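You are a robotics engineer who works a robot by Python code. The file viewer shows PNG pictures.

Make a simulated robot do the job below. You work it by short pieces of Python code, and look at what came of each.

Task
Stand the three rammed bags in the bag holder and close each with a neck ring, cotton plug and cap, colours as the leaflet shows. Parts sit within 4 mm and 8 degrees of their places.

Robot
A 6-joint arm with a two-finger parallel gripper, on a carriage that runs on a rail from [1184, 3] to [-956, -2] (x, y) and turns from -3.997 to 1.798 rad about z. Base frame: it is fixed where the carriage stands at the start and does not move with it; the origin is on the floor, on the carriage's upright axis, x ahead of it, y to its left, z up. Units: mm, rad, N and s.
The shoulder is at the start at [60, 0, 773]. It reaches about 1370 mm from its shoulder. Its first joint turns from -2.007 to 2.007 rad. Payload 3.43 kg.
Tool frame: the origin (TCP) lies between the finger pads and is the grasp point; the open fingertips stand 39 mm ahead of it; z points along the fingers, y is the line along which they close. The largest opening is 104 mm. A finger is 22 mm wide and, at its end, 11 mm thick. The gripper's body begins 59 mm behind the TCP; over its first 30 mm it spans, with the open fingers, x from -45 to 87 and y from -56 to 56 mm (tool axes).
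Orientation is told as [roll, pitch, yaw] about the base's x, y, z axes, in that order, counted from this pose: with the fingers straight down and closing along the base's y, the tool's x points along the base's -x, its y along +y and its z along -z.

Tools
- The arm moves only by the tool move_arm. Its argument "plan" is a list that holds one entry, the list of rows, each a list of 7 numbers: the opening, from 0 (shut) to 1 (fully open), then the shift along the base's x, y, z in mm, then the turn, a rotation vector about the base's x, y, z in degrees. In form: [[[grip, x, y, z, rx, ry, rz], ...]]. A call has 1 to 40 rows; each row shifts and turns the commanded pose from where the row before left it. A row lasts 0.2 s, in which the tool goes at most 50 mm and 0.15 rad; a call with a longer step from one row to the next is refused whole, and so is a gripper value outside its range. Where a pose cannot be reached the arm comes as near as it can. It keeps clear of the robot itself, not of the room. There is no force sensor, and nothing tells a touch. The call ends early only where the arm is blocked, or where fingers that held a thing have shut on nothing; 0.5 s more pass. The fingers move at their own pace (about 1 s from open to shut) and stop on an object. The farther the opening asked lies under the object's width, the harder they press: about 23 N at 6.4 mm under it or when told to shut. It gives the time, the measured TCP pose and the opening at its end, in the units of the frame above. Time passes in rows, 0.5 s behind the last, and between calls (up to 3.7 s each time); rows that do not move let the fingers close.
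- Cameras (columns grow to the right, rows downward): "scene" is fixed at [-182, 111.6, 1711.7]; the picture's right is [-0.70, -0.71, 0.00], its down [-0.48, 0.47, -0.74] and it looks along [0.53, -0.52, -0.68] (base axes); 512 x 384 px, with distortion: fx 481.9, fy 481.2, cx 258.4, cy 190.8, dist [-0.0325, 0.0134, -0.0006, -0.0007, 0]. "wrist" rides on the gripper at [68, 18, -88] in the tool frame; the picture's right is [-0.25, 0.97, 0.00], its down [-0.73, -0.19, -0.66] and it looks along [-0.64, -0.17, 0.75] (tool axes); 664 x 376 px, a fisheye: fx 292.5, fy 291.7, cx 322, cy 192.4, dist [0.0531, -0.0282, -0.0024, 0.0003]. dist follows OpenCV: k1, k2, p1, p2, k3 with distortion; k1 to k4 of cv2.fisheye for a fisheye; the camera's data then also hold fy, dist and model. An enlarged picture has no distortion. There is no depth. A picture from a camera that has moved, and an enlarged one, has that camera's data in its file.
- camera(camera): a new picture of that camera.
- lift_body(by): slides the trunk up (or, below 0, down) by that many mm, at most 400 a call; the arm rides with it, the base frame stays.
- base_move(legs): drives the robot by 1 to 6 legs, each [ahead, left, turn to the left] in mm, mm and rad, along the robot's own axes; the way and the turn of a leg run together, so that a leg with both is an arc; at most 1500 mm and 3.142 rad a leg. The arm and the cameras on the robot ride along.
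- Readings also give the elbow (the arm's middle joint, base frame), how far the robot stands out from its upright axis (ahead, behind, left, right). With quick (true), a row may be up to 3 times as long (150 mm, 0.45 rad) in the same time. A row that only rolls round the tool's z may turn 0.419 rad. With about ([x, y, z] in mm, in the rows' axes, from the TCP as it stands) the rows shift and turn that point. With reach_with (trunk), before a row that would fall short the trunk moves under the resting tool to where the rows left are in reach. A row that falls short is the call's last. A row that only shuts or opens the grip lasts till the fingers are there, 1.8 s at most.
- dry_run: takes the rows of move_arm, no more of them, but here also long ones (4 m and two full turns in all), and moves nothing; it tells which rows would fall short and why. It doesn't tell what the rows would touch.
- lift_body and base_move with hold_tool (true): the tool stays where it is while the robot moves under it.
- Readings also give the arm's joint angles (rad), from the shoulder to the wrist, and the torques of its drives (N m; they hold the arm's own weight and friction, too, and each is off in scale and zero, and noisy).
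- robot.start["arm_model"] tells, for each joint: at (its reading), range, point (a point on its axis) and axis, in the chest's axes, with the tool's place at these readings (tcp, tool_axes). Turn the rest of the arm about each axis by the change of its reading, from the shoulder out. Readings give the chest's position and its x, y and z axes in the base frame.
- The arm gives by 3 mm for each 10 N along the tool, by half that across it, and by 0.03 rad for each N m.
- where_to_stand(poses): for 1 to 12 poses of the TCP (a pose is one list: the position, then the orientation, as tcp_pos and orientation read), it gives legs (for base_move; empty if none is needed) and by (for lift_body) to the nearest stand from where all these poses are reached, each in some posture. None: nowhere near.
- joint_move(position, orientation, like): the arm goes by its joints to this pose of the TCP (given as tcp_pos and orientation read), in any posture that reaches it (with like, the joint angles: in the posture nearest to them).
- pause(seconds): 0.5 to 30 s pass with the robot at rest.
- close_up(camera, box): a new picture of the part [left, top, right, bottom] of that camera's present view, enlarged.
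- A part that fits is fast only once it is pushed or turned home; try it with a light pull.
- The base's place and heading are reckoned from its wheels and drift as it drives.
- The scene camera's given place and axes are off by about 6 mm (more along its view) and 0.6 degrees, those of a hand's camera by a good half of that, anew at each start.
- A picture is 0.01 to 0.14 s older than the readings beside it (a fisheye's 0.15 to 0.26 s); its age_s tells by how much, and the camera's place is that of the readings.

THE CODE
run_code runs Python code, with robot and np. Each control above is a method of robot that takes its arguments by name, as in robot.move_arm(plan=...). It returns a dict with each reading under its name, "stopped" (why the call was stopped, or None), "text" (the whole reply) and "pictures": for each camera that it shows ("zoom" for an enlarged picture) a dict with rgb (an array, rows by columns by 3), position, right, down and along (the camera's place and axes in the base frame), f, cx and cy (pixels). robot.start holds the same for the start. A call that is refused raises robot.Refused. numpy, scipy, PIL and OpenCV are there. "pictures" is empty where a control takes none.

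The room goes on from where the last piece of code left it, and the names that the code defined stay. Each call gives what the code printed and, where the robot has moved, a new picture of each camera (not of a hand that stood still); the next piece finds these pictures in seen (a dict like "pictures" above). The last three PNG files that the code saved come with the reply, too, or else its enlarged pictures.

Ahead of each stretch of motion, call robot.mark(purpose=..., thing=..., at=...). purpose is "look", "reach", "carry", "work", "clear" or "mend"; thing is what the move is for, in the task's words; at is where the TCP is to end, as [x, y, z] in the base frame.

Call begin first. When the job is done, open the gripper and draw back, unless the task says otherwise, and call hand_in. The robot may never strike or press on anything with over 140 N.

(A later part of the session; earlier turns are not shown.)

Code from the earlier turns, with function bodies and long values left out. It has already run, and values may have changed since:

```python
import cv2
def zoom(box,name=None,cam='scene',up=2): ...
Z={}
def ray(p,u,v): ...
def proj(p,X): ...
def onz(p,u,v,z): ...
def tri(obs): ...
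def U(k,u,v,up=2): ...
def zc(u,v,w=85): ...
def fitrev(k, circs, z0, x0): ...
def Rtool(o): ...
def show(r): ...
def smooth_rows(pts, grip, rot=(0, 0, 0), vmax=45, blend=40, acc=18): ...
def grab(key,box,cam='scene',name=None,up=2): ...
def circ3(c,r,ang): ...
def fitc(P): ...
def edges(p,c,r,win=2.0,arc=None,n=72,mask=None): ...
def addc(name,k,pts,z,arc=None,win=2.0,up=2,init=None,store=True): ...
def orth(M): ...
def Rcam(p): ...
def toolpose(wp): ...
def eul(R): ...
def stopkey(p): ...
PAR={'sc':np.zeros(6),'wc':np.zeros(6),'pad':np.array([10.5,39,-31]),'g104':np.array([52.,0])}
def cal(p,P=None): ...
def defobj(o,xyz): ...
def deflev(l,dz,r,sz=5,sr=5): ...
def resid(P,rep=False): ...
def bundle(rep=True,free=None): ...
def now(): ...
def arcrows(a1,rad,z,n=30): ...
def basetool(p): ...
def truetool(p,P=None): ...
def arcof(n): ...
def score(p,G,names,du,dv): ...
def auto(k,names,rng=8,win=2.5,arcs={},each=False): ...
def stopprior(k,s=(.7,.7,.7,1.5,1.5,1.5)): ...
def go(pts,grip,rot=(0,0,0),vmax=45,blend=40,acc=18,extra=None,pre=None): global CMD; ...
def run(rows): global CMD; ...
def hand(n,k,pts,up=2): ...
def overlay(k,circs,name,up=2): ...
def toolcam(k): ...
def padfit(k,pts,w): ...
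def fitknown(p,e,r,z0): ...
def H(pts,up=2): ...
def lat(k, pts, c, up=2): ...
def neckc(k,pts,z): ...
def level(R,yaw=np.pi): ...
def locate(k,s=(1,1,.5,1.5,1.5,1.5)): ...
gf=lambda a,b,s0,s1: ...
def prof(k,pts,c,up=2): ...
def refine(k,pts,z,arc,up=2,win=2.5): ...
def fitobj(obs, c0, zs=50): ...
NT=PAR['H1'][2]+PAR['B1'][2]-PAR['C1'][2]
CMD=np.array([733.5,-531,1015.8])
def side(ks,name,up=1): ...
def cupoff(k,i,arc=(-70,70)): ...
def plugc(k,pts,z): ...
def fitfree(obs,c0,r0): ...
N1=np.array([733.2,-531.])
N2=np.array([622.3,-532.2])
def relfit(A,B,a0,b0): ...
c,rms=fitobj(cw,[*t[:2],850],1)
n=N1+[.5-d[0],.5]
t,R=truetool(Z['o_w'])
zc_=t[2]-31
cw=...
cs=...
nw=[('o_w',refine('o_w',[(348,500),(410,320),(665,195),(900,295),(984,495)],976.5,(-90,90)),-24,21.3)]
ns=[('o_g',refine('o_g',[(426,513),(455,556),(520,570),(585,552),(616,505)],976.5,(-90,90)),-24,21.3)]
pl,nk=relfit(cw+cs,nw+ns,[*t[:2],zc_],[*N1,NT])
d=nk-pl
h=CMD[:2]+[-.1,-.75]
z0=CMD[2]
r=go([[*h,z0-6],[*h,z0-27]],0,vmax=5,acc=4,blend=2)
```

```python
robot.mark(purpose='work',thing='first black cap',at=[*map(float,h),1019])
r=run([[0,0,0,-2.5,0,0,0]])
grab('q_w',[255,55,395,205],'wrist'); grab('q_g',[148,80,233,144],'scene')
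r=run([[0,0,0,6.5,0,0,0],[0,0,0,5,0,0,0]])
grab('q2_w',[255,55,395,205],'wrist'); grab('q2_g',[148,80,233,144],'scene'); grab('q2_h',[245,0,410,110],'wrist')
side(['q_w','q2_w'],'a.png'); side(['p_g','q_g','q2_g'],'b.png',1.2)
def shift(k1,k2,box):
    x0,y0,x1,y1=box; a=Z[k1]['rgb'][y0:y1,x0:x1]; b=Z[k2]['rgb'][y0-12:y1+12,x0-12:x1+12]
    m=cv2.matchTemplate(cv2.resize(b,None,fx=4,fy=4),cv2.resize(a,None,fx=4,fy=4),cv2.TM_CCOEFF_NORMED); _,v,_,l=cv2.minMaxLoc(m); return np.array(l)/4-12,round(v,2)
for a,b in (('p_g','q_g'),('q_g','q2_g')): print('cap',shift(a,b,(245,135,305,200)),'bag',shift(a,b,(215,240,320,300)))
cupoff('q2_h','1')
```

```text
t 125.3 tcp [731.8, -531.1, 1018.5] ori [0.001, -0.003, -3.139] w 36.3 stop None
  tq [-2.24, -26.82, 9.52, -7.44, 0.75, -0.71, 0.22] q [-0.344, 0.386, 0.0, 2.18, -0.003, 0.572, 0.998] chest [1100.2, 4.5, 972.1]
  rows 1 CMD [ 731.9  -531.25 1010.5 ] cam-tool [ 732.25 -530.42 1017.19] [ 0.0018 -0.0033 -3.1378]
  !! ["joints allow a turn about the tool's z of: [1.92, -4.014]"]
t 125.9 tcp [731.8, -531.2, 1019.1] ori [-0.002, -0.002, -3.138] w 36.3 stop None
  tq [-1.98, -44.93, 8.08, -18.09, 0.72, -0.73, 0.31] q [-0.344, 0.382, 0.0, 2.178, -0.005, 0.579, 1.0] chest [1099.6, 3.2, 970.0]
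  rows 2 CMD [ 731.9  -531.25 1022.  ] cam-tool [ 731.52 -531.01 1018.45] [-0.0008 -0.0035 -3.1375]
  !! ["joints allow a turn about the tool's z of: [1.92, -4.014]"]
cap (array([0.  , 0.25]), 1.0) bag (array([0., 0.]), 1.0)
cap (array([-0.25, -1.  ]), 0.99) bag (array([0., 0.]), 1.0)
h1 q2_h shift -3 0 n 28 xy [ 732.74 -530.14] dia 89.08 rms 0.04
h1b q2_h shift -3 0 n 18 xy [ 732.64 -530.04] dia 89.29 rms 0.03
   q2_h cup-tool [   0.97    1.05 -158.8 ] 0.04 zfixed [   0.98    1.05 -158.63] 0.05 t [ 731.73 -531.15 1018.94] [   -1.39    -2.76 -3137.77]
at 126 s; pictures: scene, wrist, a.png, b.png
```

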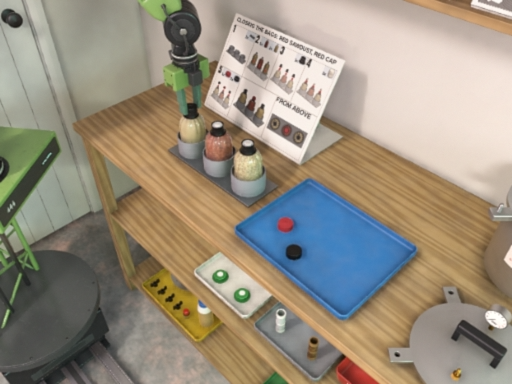

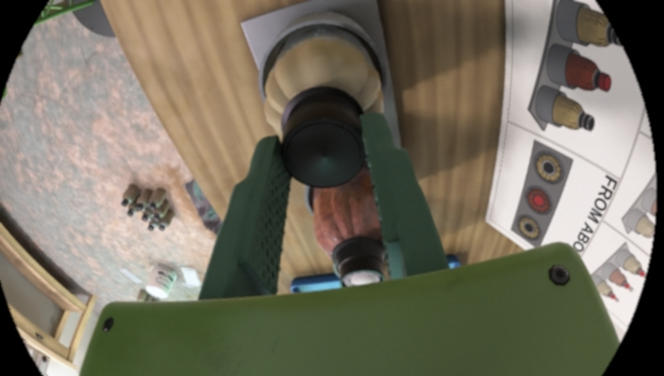

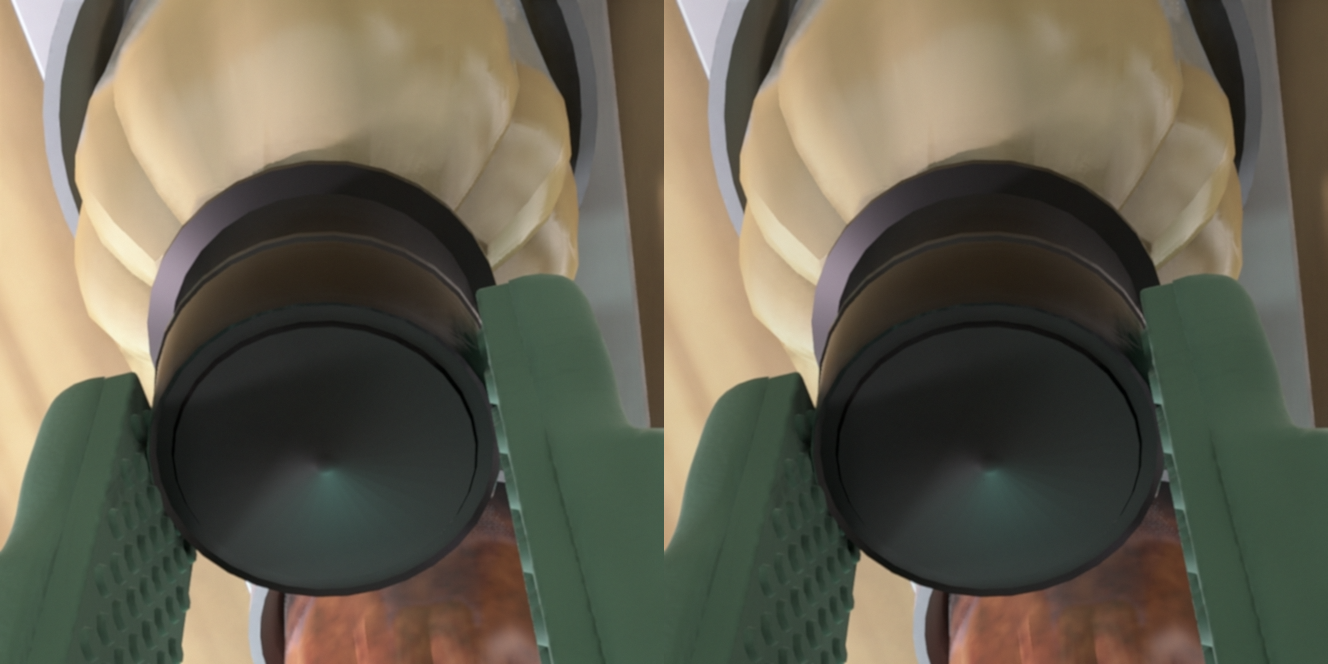

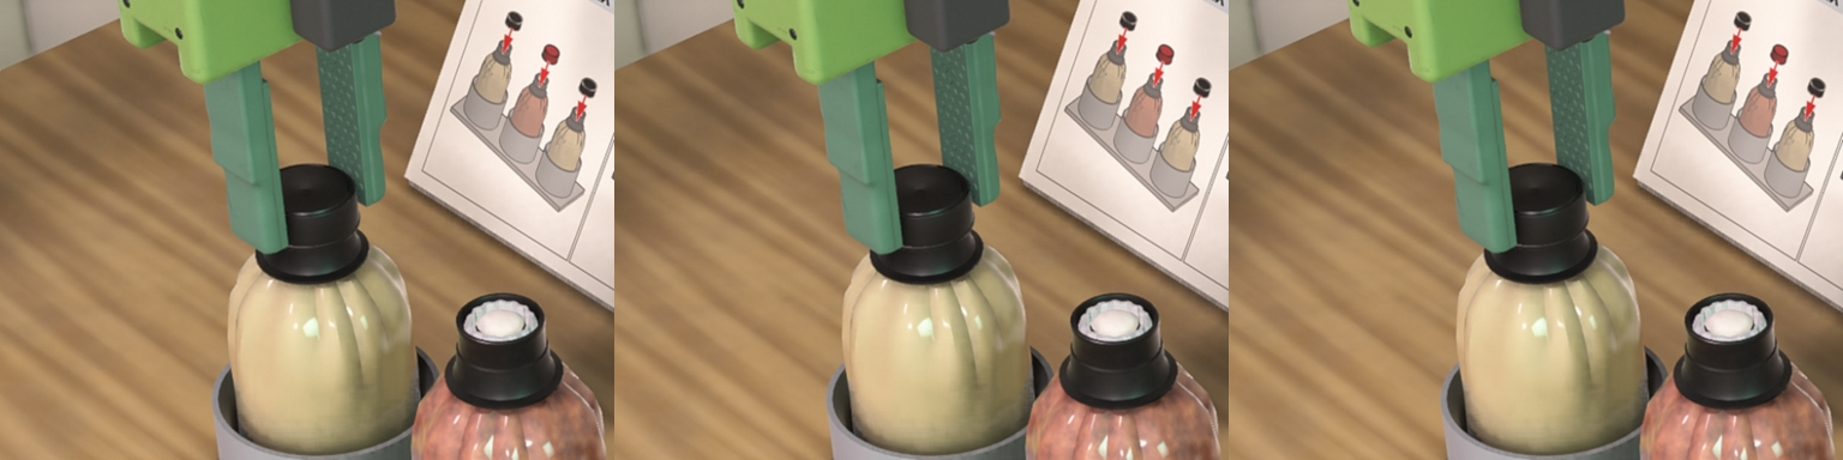

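```python
robot.mark(purpose='work',thing='first black cap',at=[*map(float,h),1021])
r=run([[0,0,0,2,0,0,0]])
grab('q3_w',[255,55,395,205],'wrist'); grab('q3_g',[148,80,233,144],'scene')
side(['q_w','q3_w'],'a.png')
for a,b in (('q_g','q3_g'),): print('cap',shift(a,b,(245,135,305,200)),'bag',shift(a,b,(215,240,320,300)))
print('wrist flange',shift('q_w','q3_w',(150,140,500,230)))
```

```text
t 126.4 tcp [730.8, -532.1, 1021.8] ori [-0.002, -0.002, -3.138] w 36.3 stop None
  tq [-2.92, -41.45, 9.27, -18.63, 0.72, -0.84, 0.1] q [-0.344, 0.38, 0.0, 2.176, -0.005, 0.585, 1.0] chest [1099.7, 3.2, 970.5]
  rows 1 CMD [ 731.9  -531.25 1024.  ] cam-tool [ 731.58 -531.36 1021.72] [-0.0006 -0.003  -3.1384]
  !! ["joints allow a turn about the tool's z of: [1.92, -4.014]"]
cap (array([-0.75, -5.  ]), 0.99) bag (array([-0.75, -3.75]), 1.0)
wrist flange (array([ 0., -1.]), 1.0)
at 126 s; pictures: scene, wrist, a.png
```

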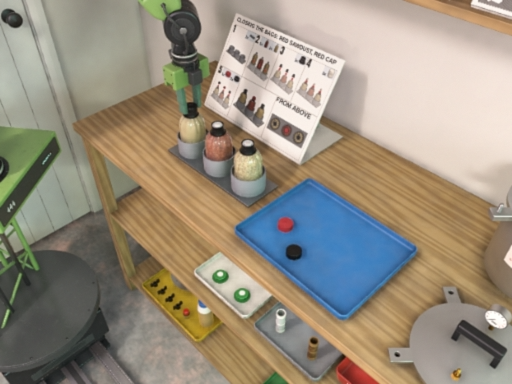

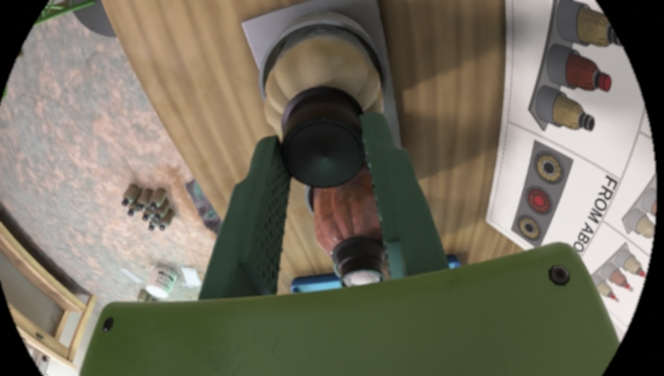

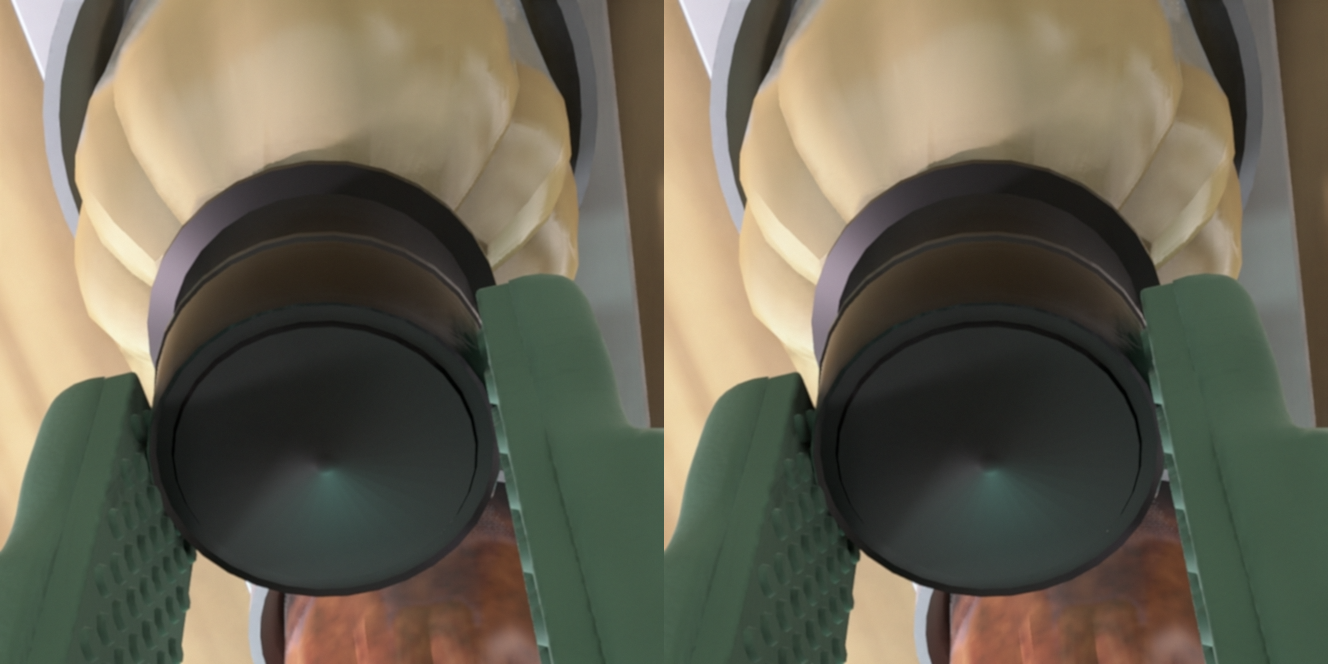

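```python
robot.mark(purpose='clear',thing='first black cap',at=[*map(float,h),1019])
r=run([[0,-.3,.8,-2,0,0,0],[0,0,0,-3,0,0,0],[.48,0,0,0,0,0,0]])
grab('r_w',[255,55,395,205],'wrist'); grab('r_h',[245,0,410,110],'wrist')
p=PAR['CR'][:2]+[.7,.8]
robot.mark(purpose='reach',thing='red cap',at=[*map(float,p),885])
r=go([[*CMD[:2],1052],[440,-508,1050],[*p,975],[*p,887]],.48,blend=[12,50,40],vmax=46,acc=12)
grab('s_w',[255,80,395,220],'wrist','a.png',up=1.5)
grab('s_s',[170,92,275,171],'scene','b.png')
```

```text
t 127.3 tcp [731.8, -529.3, 1018.1] ori [-0.002, -0.002, -3.138] w 49.5 stop None
  tq [-0.32, -42.8, 11.03, -17.45, 0.86, -0.74, -0.02] q [-0.342, 0.384, 0.0, 2.182, -0.005, 0.576, 0.998] chest [1100.8, 3.5, 971.3]
  rows 3 CMD [ 731.6  -530.45 1019.  ] cam-tool [ 731.32 -529.93 1017.59] [-0.0022 -0.0023 -3.1369]
  !! ["joints allow a turn about the tool's z of: [1.92, -4.014]"]
t 130.7 tcp [348.5, -496.8, 884.8] ori [-0.002, -0.002, -3.138] w 49.5 stop None
  tq [-2.35, -66.61, 8.32, -18.13, 0.41, -0.89, 0.26] q [0.073, 0.782, 0.0, 1.681, -0.003, 0.679, 0.583] chest [1100.8, 3.4, 971.3]
  rows 15 CMD [ 347.48 -497.44  887.  ] cam-tool [ 347.3  -498.26  884.46] [-0.0005 -0.0023 -3.1358]
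  !! ["joints allow a turn about the tool's z of: [2.443, -3.491]"]
at 131 s; pictures: scene, wrist, a.png, b.png
```

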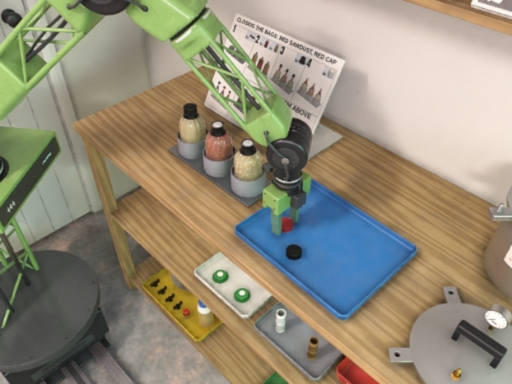

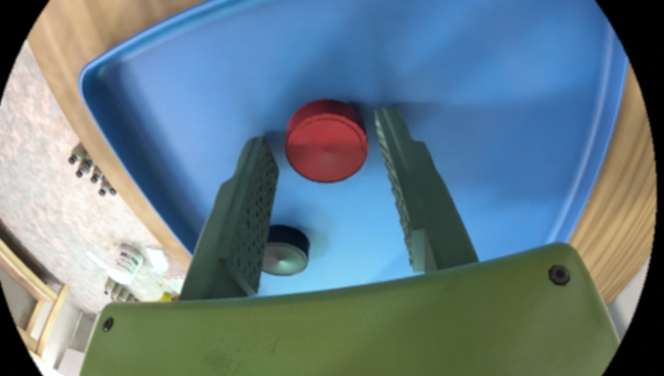

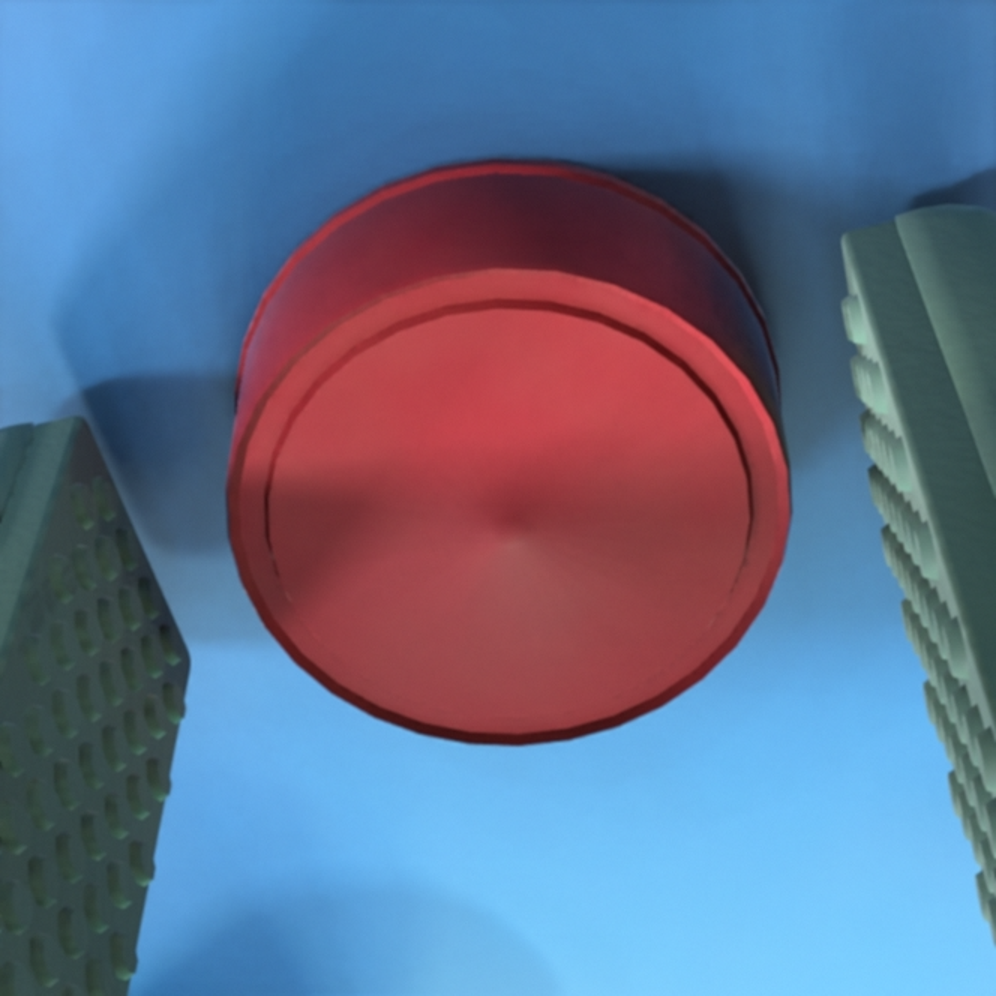

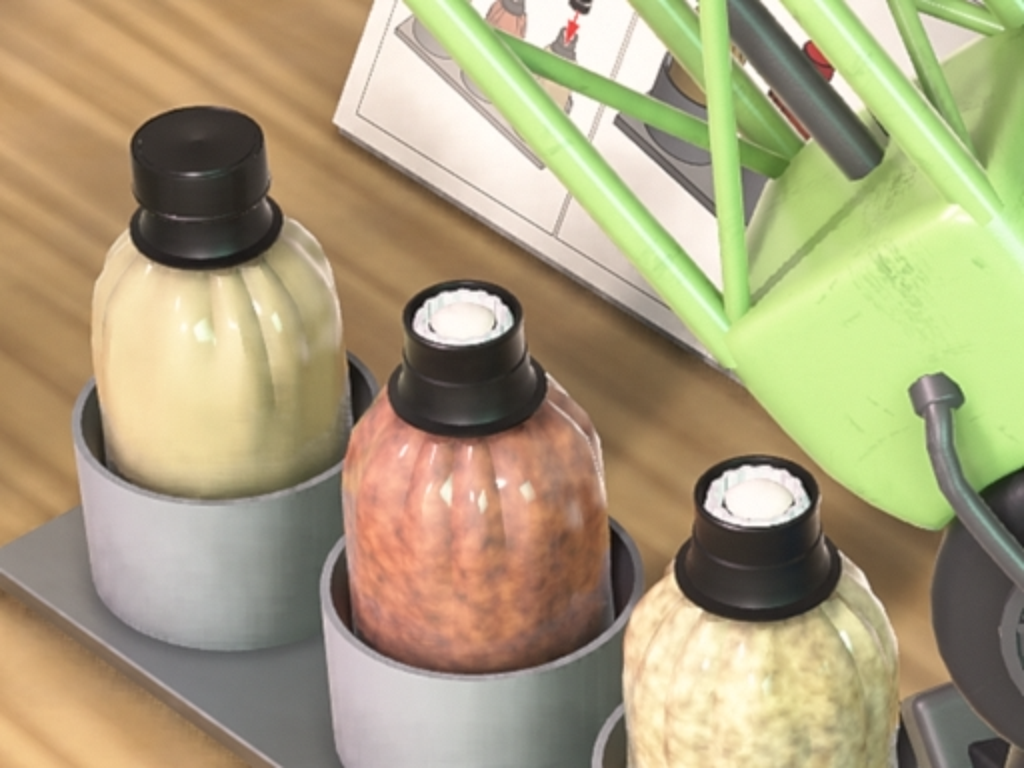

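```python
robot.mark(purpose='reach',thing='red cap',at=[*map(float,p),885])
r=run([[0,0,0,0,0,0,0]]); assert 33<r['gripper_width']<40
n=np.array([621.3,-531.6])
robot.mark(purpose='carry',thing='red cap',at=[*map(float,n),1019])
r=go([[CMD[0],CMD[1],985],[435,-510,1057],[*n,1055],[*n,1040]],0,blend=[45,50,14],vmax=42,acc=13)
grab('t_w',[255,55,395,205],'wrist','a.png')
grab('t_g',[174,89,259,153],'scene','b.png')
```

```text
t 131.5 tcp [347.1, -497.8, 886.8] ori [-0.002, -0.002, -3.138] w 37.6 stop None
  tq [-1.05, -66.03, 9.5, -18.45, 0.74, -0.93, -0.05] q [0.073, 0.78, 0.0, 1.681, -0.003, 0.679, 0.583] chest [1100.8, 3.4, 971.3]
  rows 1 CMD [ 347.48 -497.44  887.  ] cam-tool [ 346.81 -498.05  885.51] [-0.0021 -0.0026 -3.1382]
  !! ["joints allow a turn about the tool's z of: [2.443, -3.491]"]
t 134.6 tcp [621.3, -532.5, 1039.1] ori [-0.002, -0.004, -3.138] w 37.6 stop None
  tq [-2.66, -46.91, 9.51, -18.25, 0.76, -0.87, -0.03] q [-0.202, 0.431, 0.0, 2.021, -0.005, 0.689, 0.859] chest [1100.9, 3.5, 971.3]
  rows 13 CMD [ 621.3 -531.6 1040. ] cam-tool [ 620.34 -532.47 1037.92] [-0.0011 -0.0044 -3.1377]
  !! ["joints allow a turn about the tool's z of: [2.094, -3.84]"]
at 135 s; pictures: scene, wrist, a.png, b.png
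```

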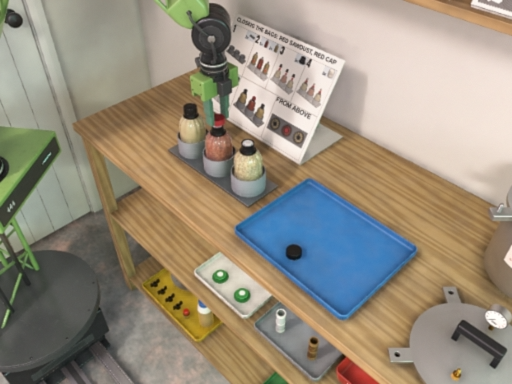

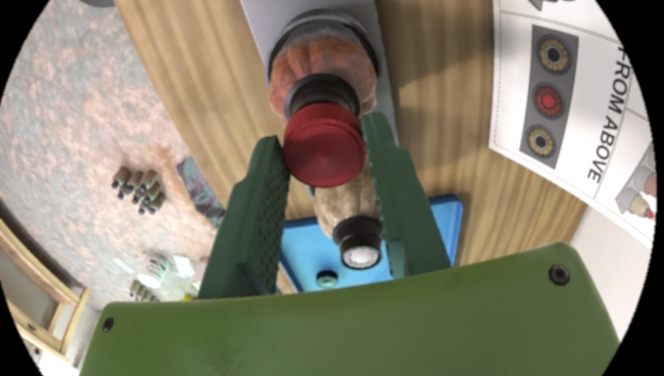

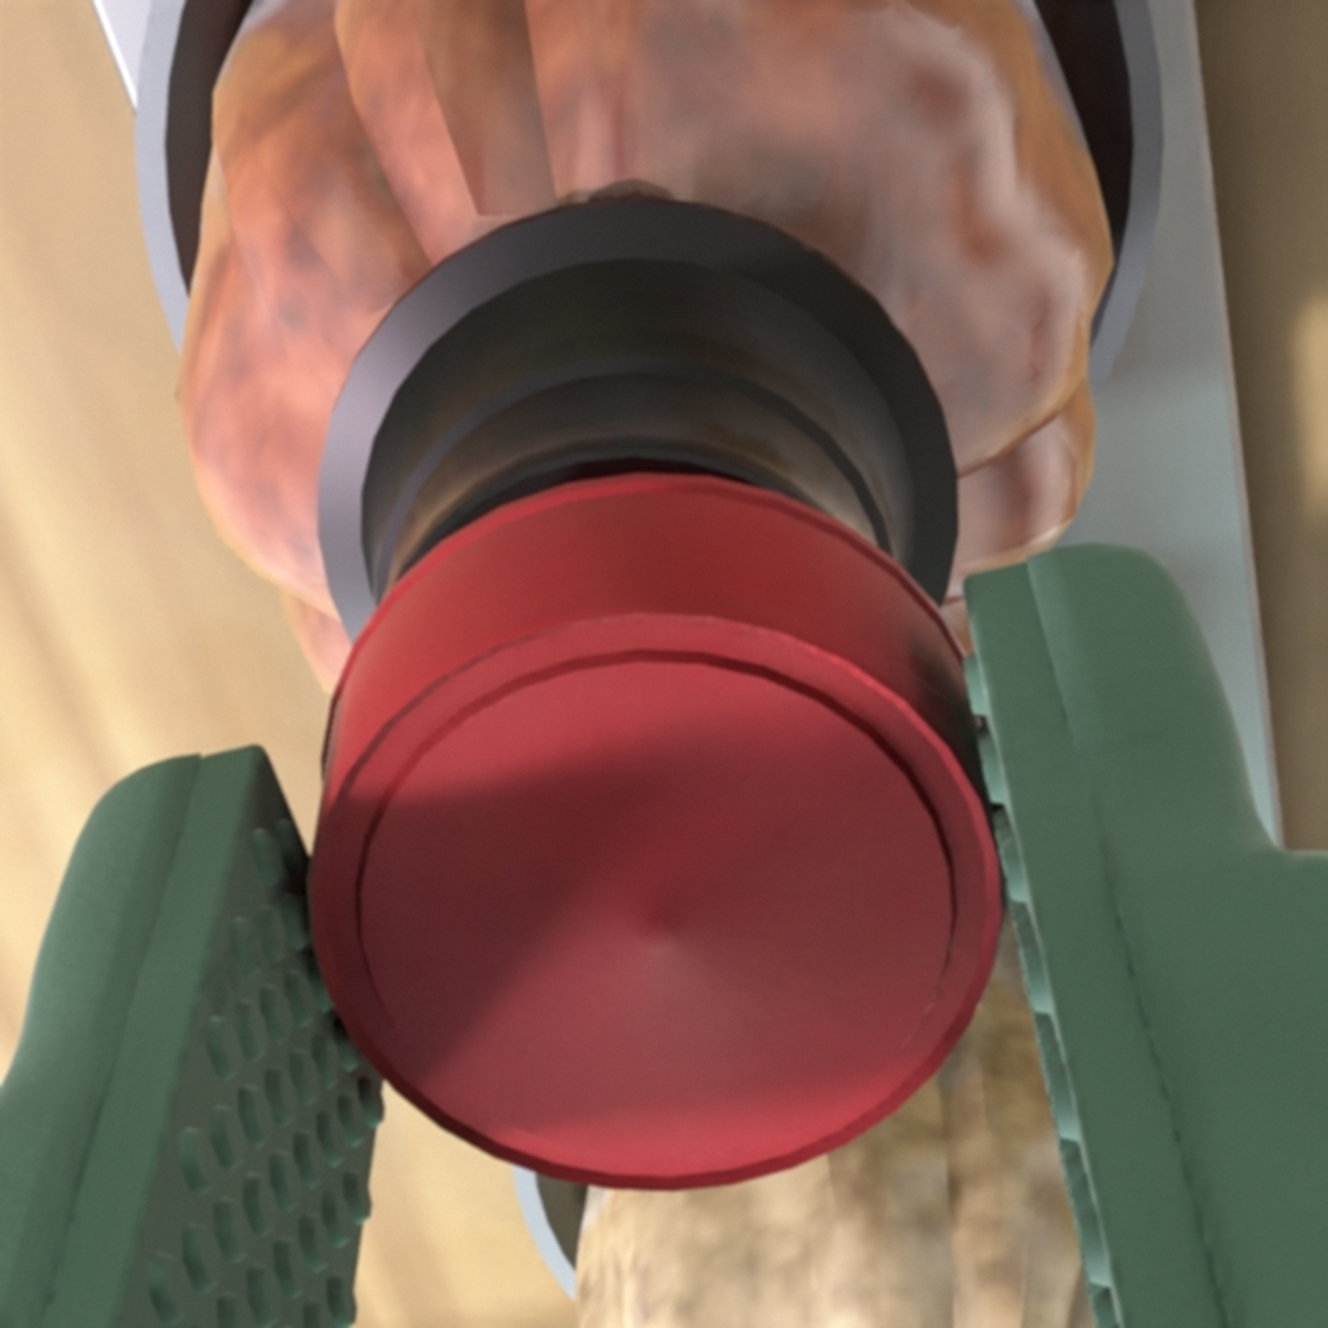

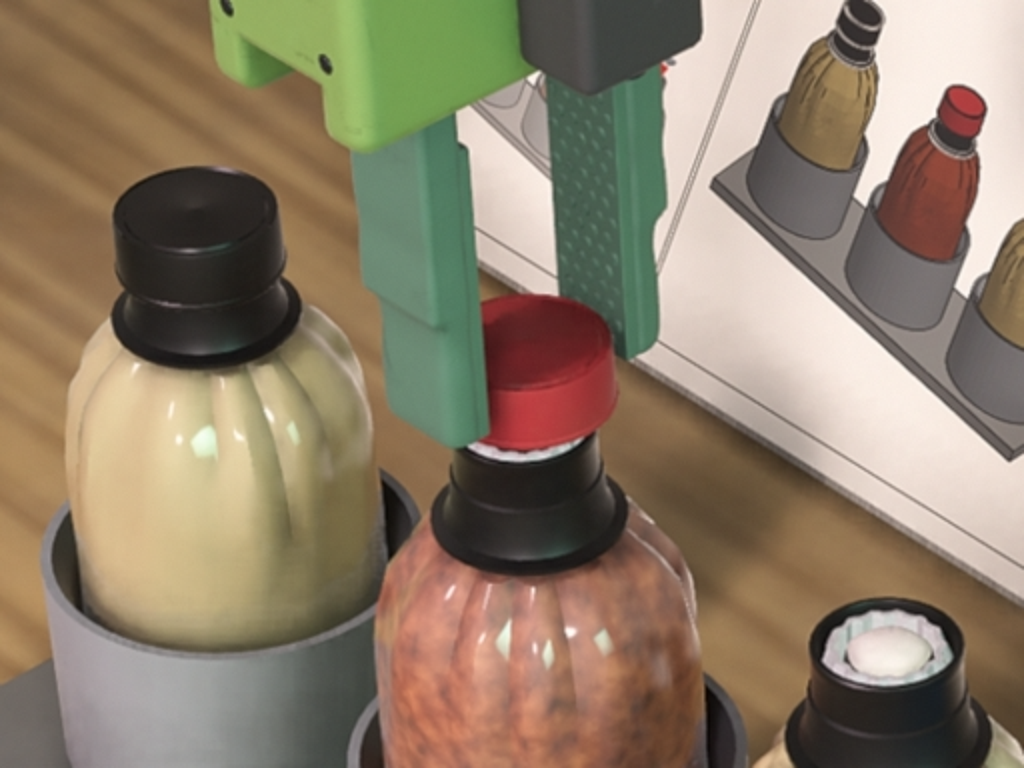

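```python
t,R=truetool(Z['t_w']); zc_=t[2]-32
cw=[('t_w',refine('t_w',[(395,1088),(500,1157),(660,1191),(830,1150),(950,1057)],zc_+14.3,(125,235)),14.28,18.2),('t_w',H([(323,745),(340,675),(380,603),(450,535),(550,489),(660,472),(780,491),(880,546),(950,630)]),.15,18.96)]
cs=[('t_g',H([(483,302),(505,295),(528,293),(560,297),(587,307),(607,325)]),14.28,18.2),('t_g',H([(492,446),(525,451),(570,443),(602,423),(618,393)]),.15,18.96)]
nw=[('t_w',refine('t_w',[(317,505),(385,315),(635,198),(870,293),(959,495)],976.5,(-90,90)),-24,21.4)]
ns=[('t_g',refine('t_g',[(430,517),(460,560),(528,576),(597,557),(630,510)],976.5,(-90,90)),-24,21.4)]
pl,nk=relfit(cw+cs,nw+ns,[*t[:2],zc_],[*N2,NT]); d=nk-pl; print(t,R.T@(pl-t))
print('wrist only',fitobj(nw,[*N2,NT],.5)[0]-fitobj(cw,[*t[:2],zc_],.5)[0])
print('top/bottom',fitobj(cw[:1],pl,.01),fitobj(cw[1:],pl,.01))
```

```text
held [ 621.43 -532.56 1008.18] target [ 623.   -531.78 1001.24] cam off [-0.51  0.73 -0.99] rms 0.17 d [ 1.57  0.79 -6.94]
[ 621.06 -532.49 1038.81] [ 0.5   0.12 30.62]
wrist only [ 1.56  0.9  -7.46]
top/bottom (array([ 621.4 , -532.63, 1008.18]), np.float64(0.03)) (array([ 621.43, -532.6 , 1008.18]), np.float64(0.07))
at 135 s; pictures: none, as the robot has not moved
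```

```python
h=CMD[:2]+[1.55,.85]; z0=CMD[2]; zs=z0-7.1-12
robot.mark(purpose='work',thing='red cap',at=[*map(float,h),1020])
r=go([[*h,z0-4],[*h,zs-7]],0,vmax=5,acc=4,blend=2)
grab('u_w',[255,55,395,205],'wrist'); grab('u_g',[174,97,259,161],'scene','b.png')
assert r['tcp_pos'][2]<1022.5
r=run([[0,0,0,7,0,0,0],[0,0,0,5,0,0,0]])
grab('u2_w',[255,55,395,205],'wrist'); grab('u2_g',[174,97,259,161],'scene'); grab('u2_h',[245,0,410,110],'wrist')
side(['u_w','u2_w'],'a.png')
print('cap',shift('u_g','u2_g',(250,135,310,205)),'bag',shift('u_g','u2_g',(215,250,320,310)),'wrist flange',shift('u_w','u2_w',(150,140,500,230)))
cupoff('u2_h','2')
```

```text
t 136.1 tcp [623.0, -531.5, 1019.9] ori [-0.001, -0.005, -3.137] w 37.6 stop None
  tq [-1.08, -32.0, 9.12, -10.11, 0.21, -0.91, 0.07] q [-0.204, 0.45, 0.0, 2.04, -0.005, 0.649, 0.86] chest [1101.3, 3.9, 971.7]
  rows 7 CMD [ 622.85 -530.75 1013.9 ] cam-tool [ 623.34 -531.15 1020.5 ] [-0.0006 -0.0043 -3.1372]
  !! ["joints allow a turn about the tool's z of: [2.094, -3.84]"]
t 137.0 tcp [622.6, -531.4, 1023.7] ori [-0.002, 0.0, -3.137] w 37.6 stop None
  tq [-2.68, -50.97, 10.89, -19.19, 0.64, -0.9, 0.4] q [-0.204, 0.445, 0.0, 2.037, -0.005, 0.66, 0.86] chest [1100.7, 3.3, 971.1]
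  rows 2 CMD [ 622.85 -530.75 1025.9 ] cam-tool [ 622.   -530.12 1023.73] [-0.0021 -0.0028 -3.1386]
  !! ["joints allow a turn about the tool's z of: [2.094, -3.84]"]
cap (array([ 0.25, -5.5 ]), 1.0) bag (array([ 0.25, -5.  ]), 1.0) wrist flange (array([ 0.5, -0.5]), 1.0)
h2 u2_h shift -2 3 n 27 xy [ 621.97 -531.39] dia 89.45 rms 0.03
h2b u2_h shift -2 3 n 15 xy [ 622.02 -531.4 ] dia 89.4 rms 0.03
   u2_h cup-tool [  -0.23   -0.37 -162.75] 0.04 zfixed [  -0.29   -0.35 -163.38] 0.05 t [ 622.45 -531.08 1023.71] [   -2.06    -1.38 -3137.79]
at 137 s; pictures: scene, wrist, b.png, a.png
```

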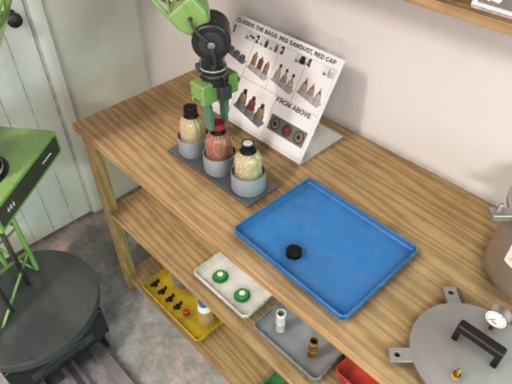

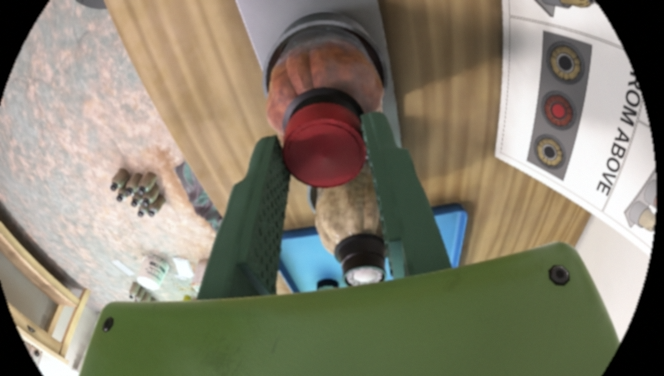

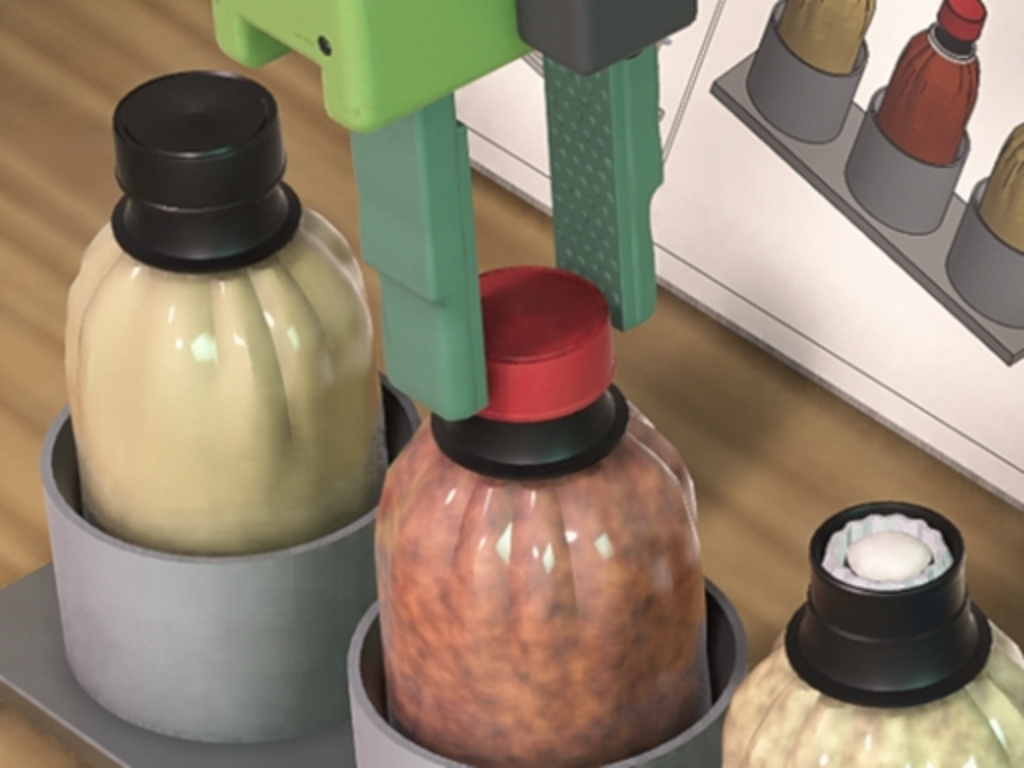

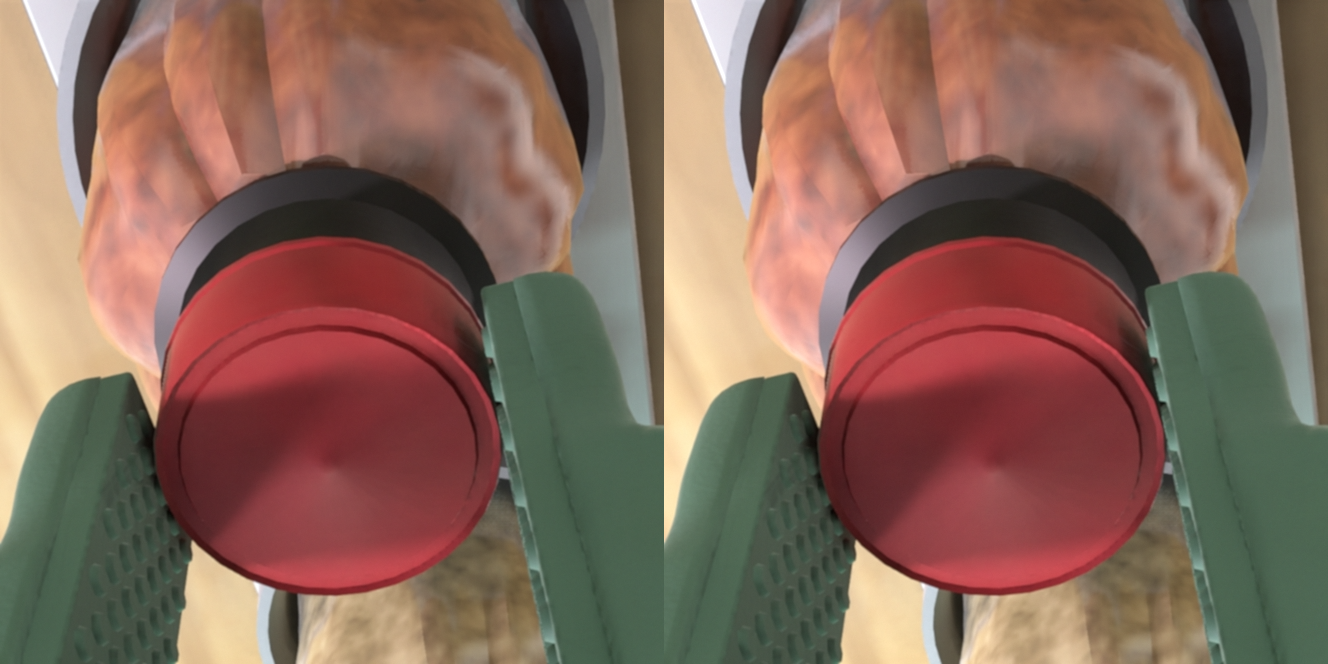

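```python
robot.mark(purpose='clear',thing='red cap',at=[*map(float,h),1020])
r=run([[0,-.4,-.2,-2.3,0,0,0],[0,0,0,-3,0,0,0],[.48,0,0,0,0,0,0]])
grab('v_w',[255,55,395,205],'wrist'); grab('v_h',[245,0,410,110],'wrist')
p=PAR['C1'][:2]+[.7,.3]
robot.mark(purpose='reach',thing='second black cap',at=[*map(float,p),885])
r=go([[*CMD[:2],1052],[440,-490,1048],[*p,970],[*p,886.5]],.48,blend=[12,50,40],vmax=46,acc=12)
grab('w_w',[255,80,395,220],'wrist','a.png',up=1.5)
```

```text
t 138.0 tcp [622.2, -532.3, 1020.5] ori [-0.002, 0.0, -3.137] w 49.5 stop None
  tq [-4.0, -48.89, 9.44, -17.96, 0.66, -1.09, 0.03] q [-0.204, 0.45, 0.0, 2.04, -0.003, 0.649, 0.859] chest [1100.9, 3.5, 971.3]
  rows 3 CMD [ 622.45 -530.95 1020.6 ] cam-tool [ 623.95 -531.83 1019.34] [-0.0002 -0.0021 -3.138 ]
  !! ["joints allow a turn about the tool's z of: [2.094, -3.84]"]
t 141.1 tcp [274.9, -449.6, 885.1] ori [-0.002, 0.0, -3.137] w 49.5 stop None
  tq [-2.55, -67.42, 8.75, -18.3, 0.41, -0.84, 0.33] q [0.164, 0.82, 0.0, 1.58, -0.003, 0.74, 0.49] chest [1100.8, 3.4, 971.3]
  rows 14 CMD [ 275.46 -449.02  886.5 ] cam-tool [ 275.72 -449.01  884.38] [-0.0016 -0.0022 -3.1365]
  !! ["joints allow a turn about the tool's z of: [2.443, -3.491]"]
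at 141 s; pictures: scene, wrist, a.png
```

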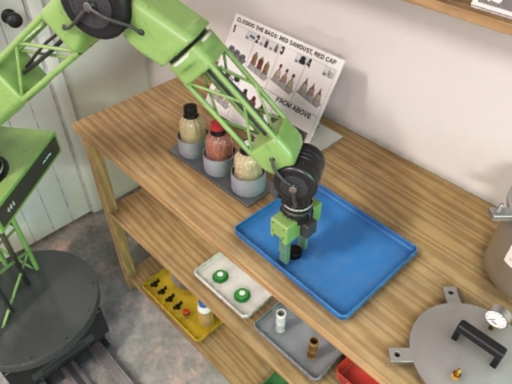

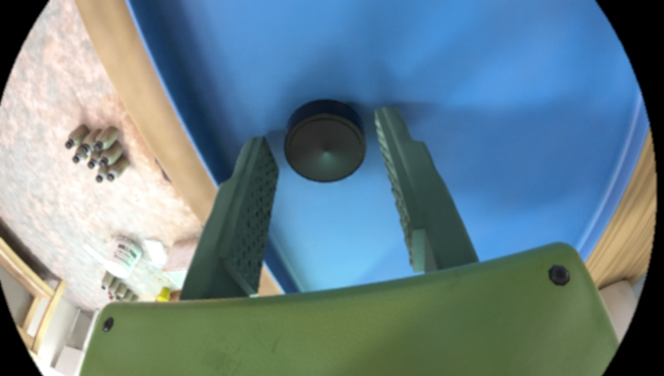

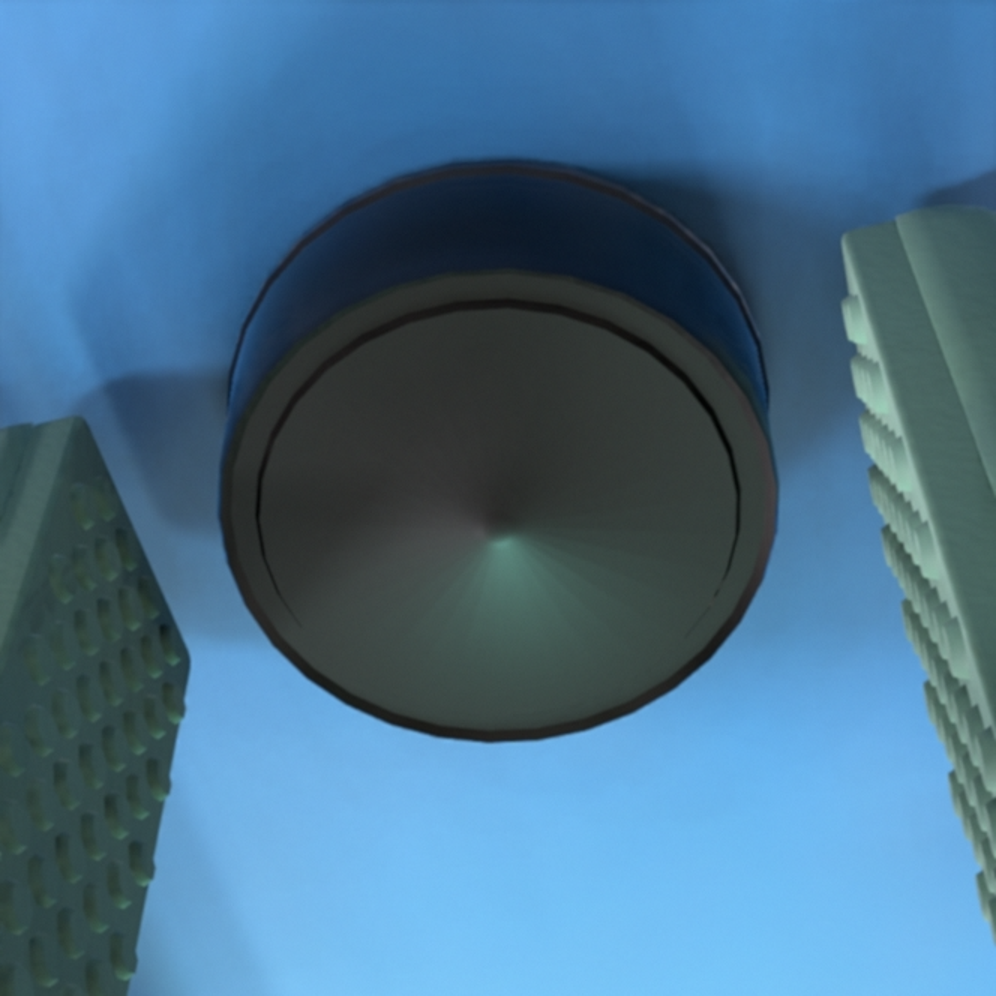

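```python
robot.mark(purpose='reach',thing='second black cap',at=[*map(float,p),885])
r=run([[0,0,0,0,0,0,0]]); assert 33<r['gripper_width']<40
n=np.array([512.2,-532.3])
robot.mark(purpose='carry',thing='second black cap',at=[*map(float,n),1020])
r=go([[CMD[0],CMD[1],970],[430,-504,1057],[*n,1055],[*n,1040]],0,blend=[45,50,14],vmax=42,acc=13)
grab('x_w',[255,55,395,205],'wrist','a.png')
grab('x_g',[205,108,290,172],'scene','b.png')
```

```text
t 141.8 tcp [274.9, -449.6, 885.1] ori [-0.002, 0.0, -3.137] w 37.9 stop None
  tq [-2.26, -66.4, 7.32, -19.84, 0.57, -0.77, 0.01] q [0.164, 0.82, 0.0, 1.58, -0.003, 0.74, 0.49] chest [1100.8, 3.5, 971.3]
  rows 1 CMD [ 275.46 -449.02  886.5 ] cam-tool [ 275.6  -449.01  884.29] [-0.0016 -0.0023 -3.1364]
  !! ["joints allow a turn about the tool's z of: [2.443, -3.491]"]
t 144.7 tcp [512.1, -530.9, 1038.5] ori [-0.002, 0.0, -3.137] w 37.9 stop None
  tq [-1.87, -52.82, 9.81, -18.43, 0.94, -0.69, -0.06] q [-0.089, 0.515, 0.0, 1.852, -0.003, 0.775, 0.744] chest [1100.9, 3.5, 971.3]
  rows 12 CMD [ 512.2 -532.3 1040. ] cam-tool [ 510.98 -531.76 1038.31] [-0.0021 -0.0026 -3.1366]
  !! ["joints allow a turn about the tool's z of: [2.269, -3.665]"]
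at 145 s; pictures: scene, wrist, a.png, b.png
```

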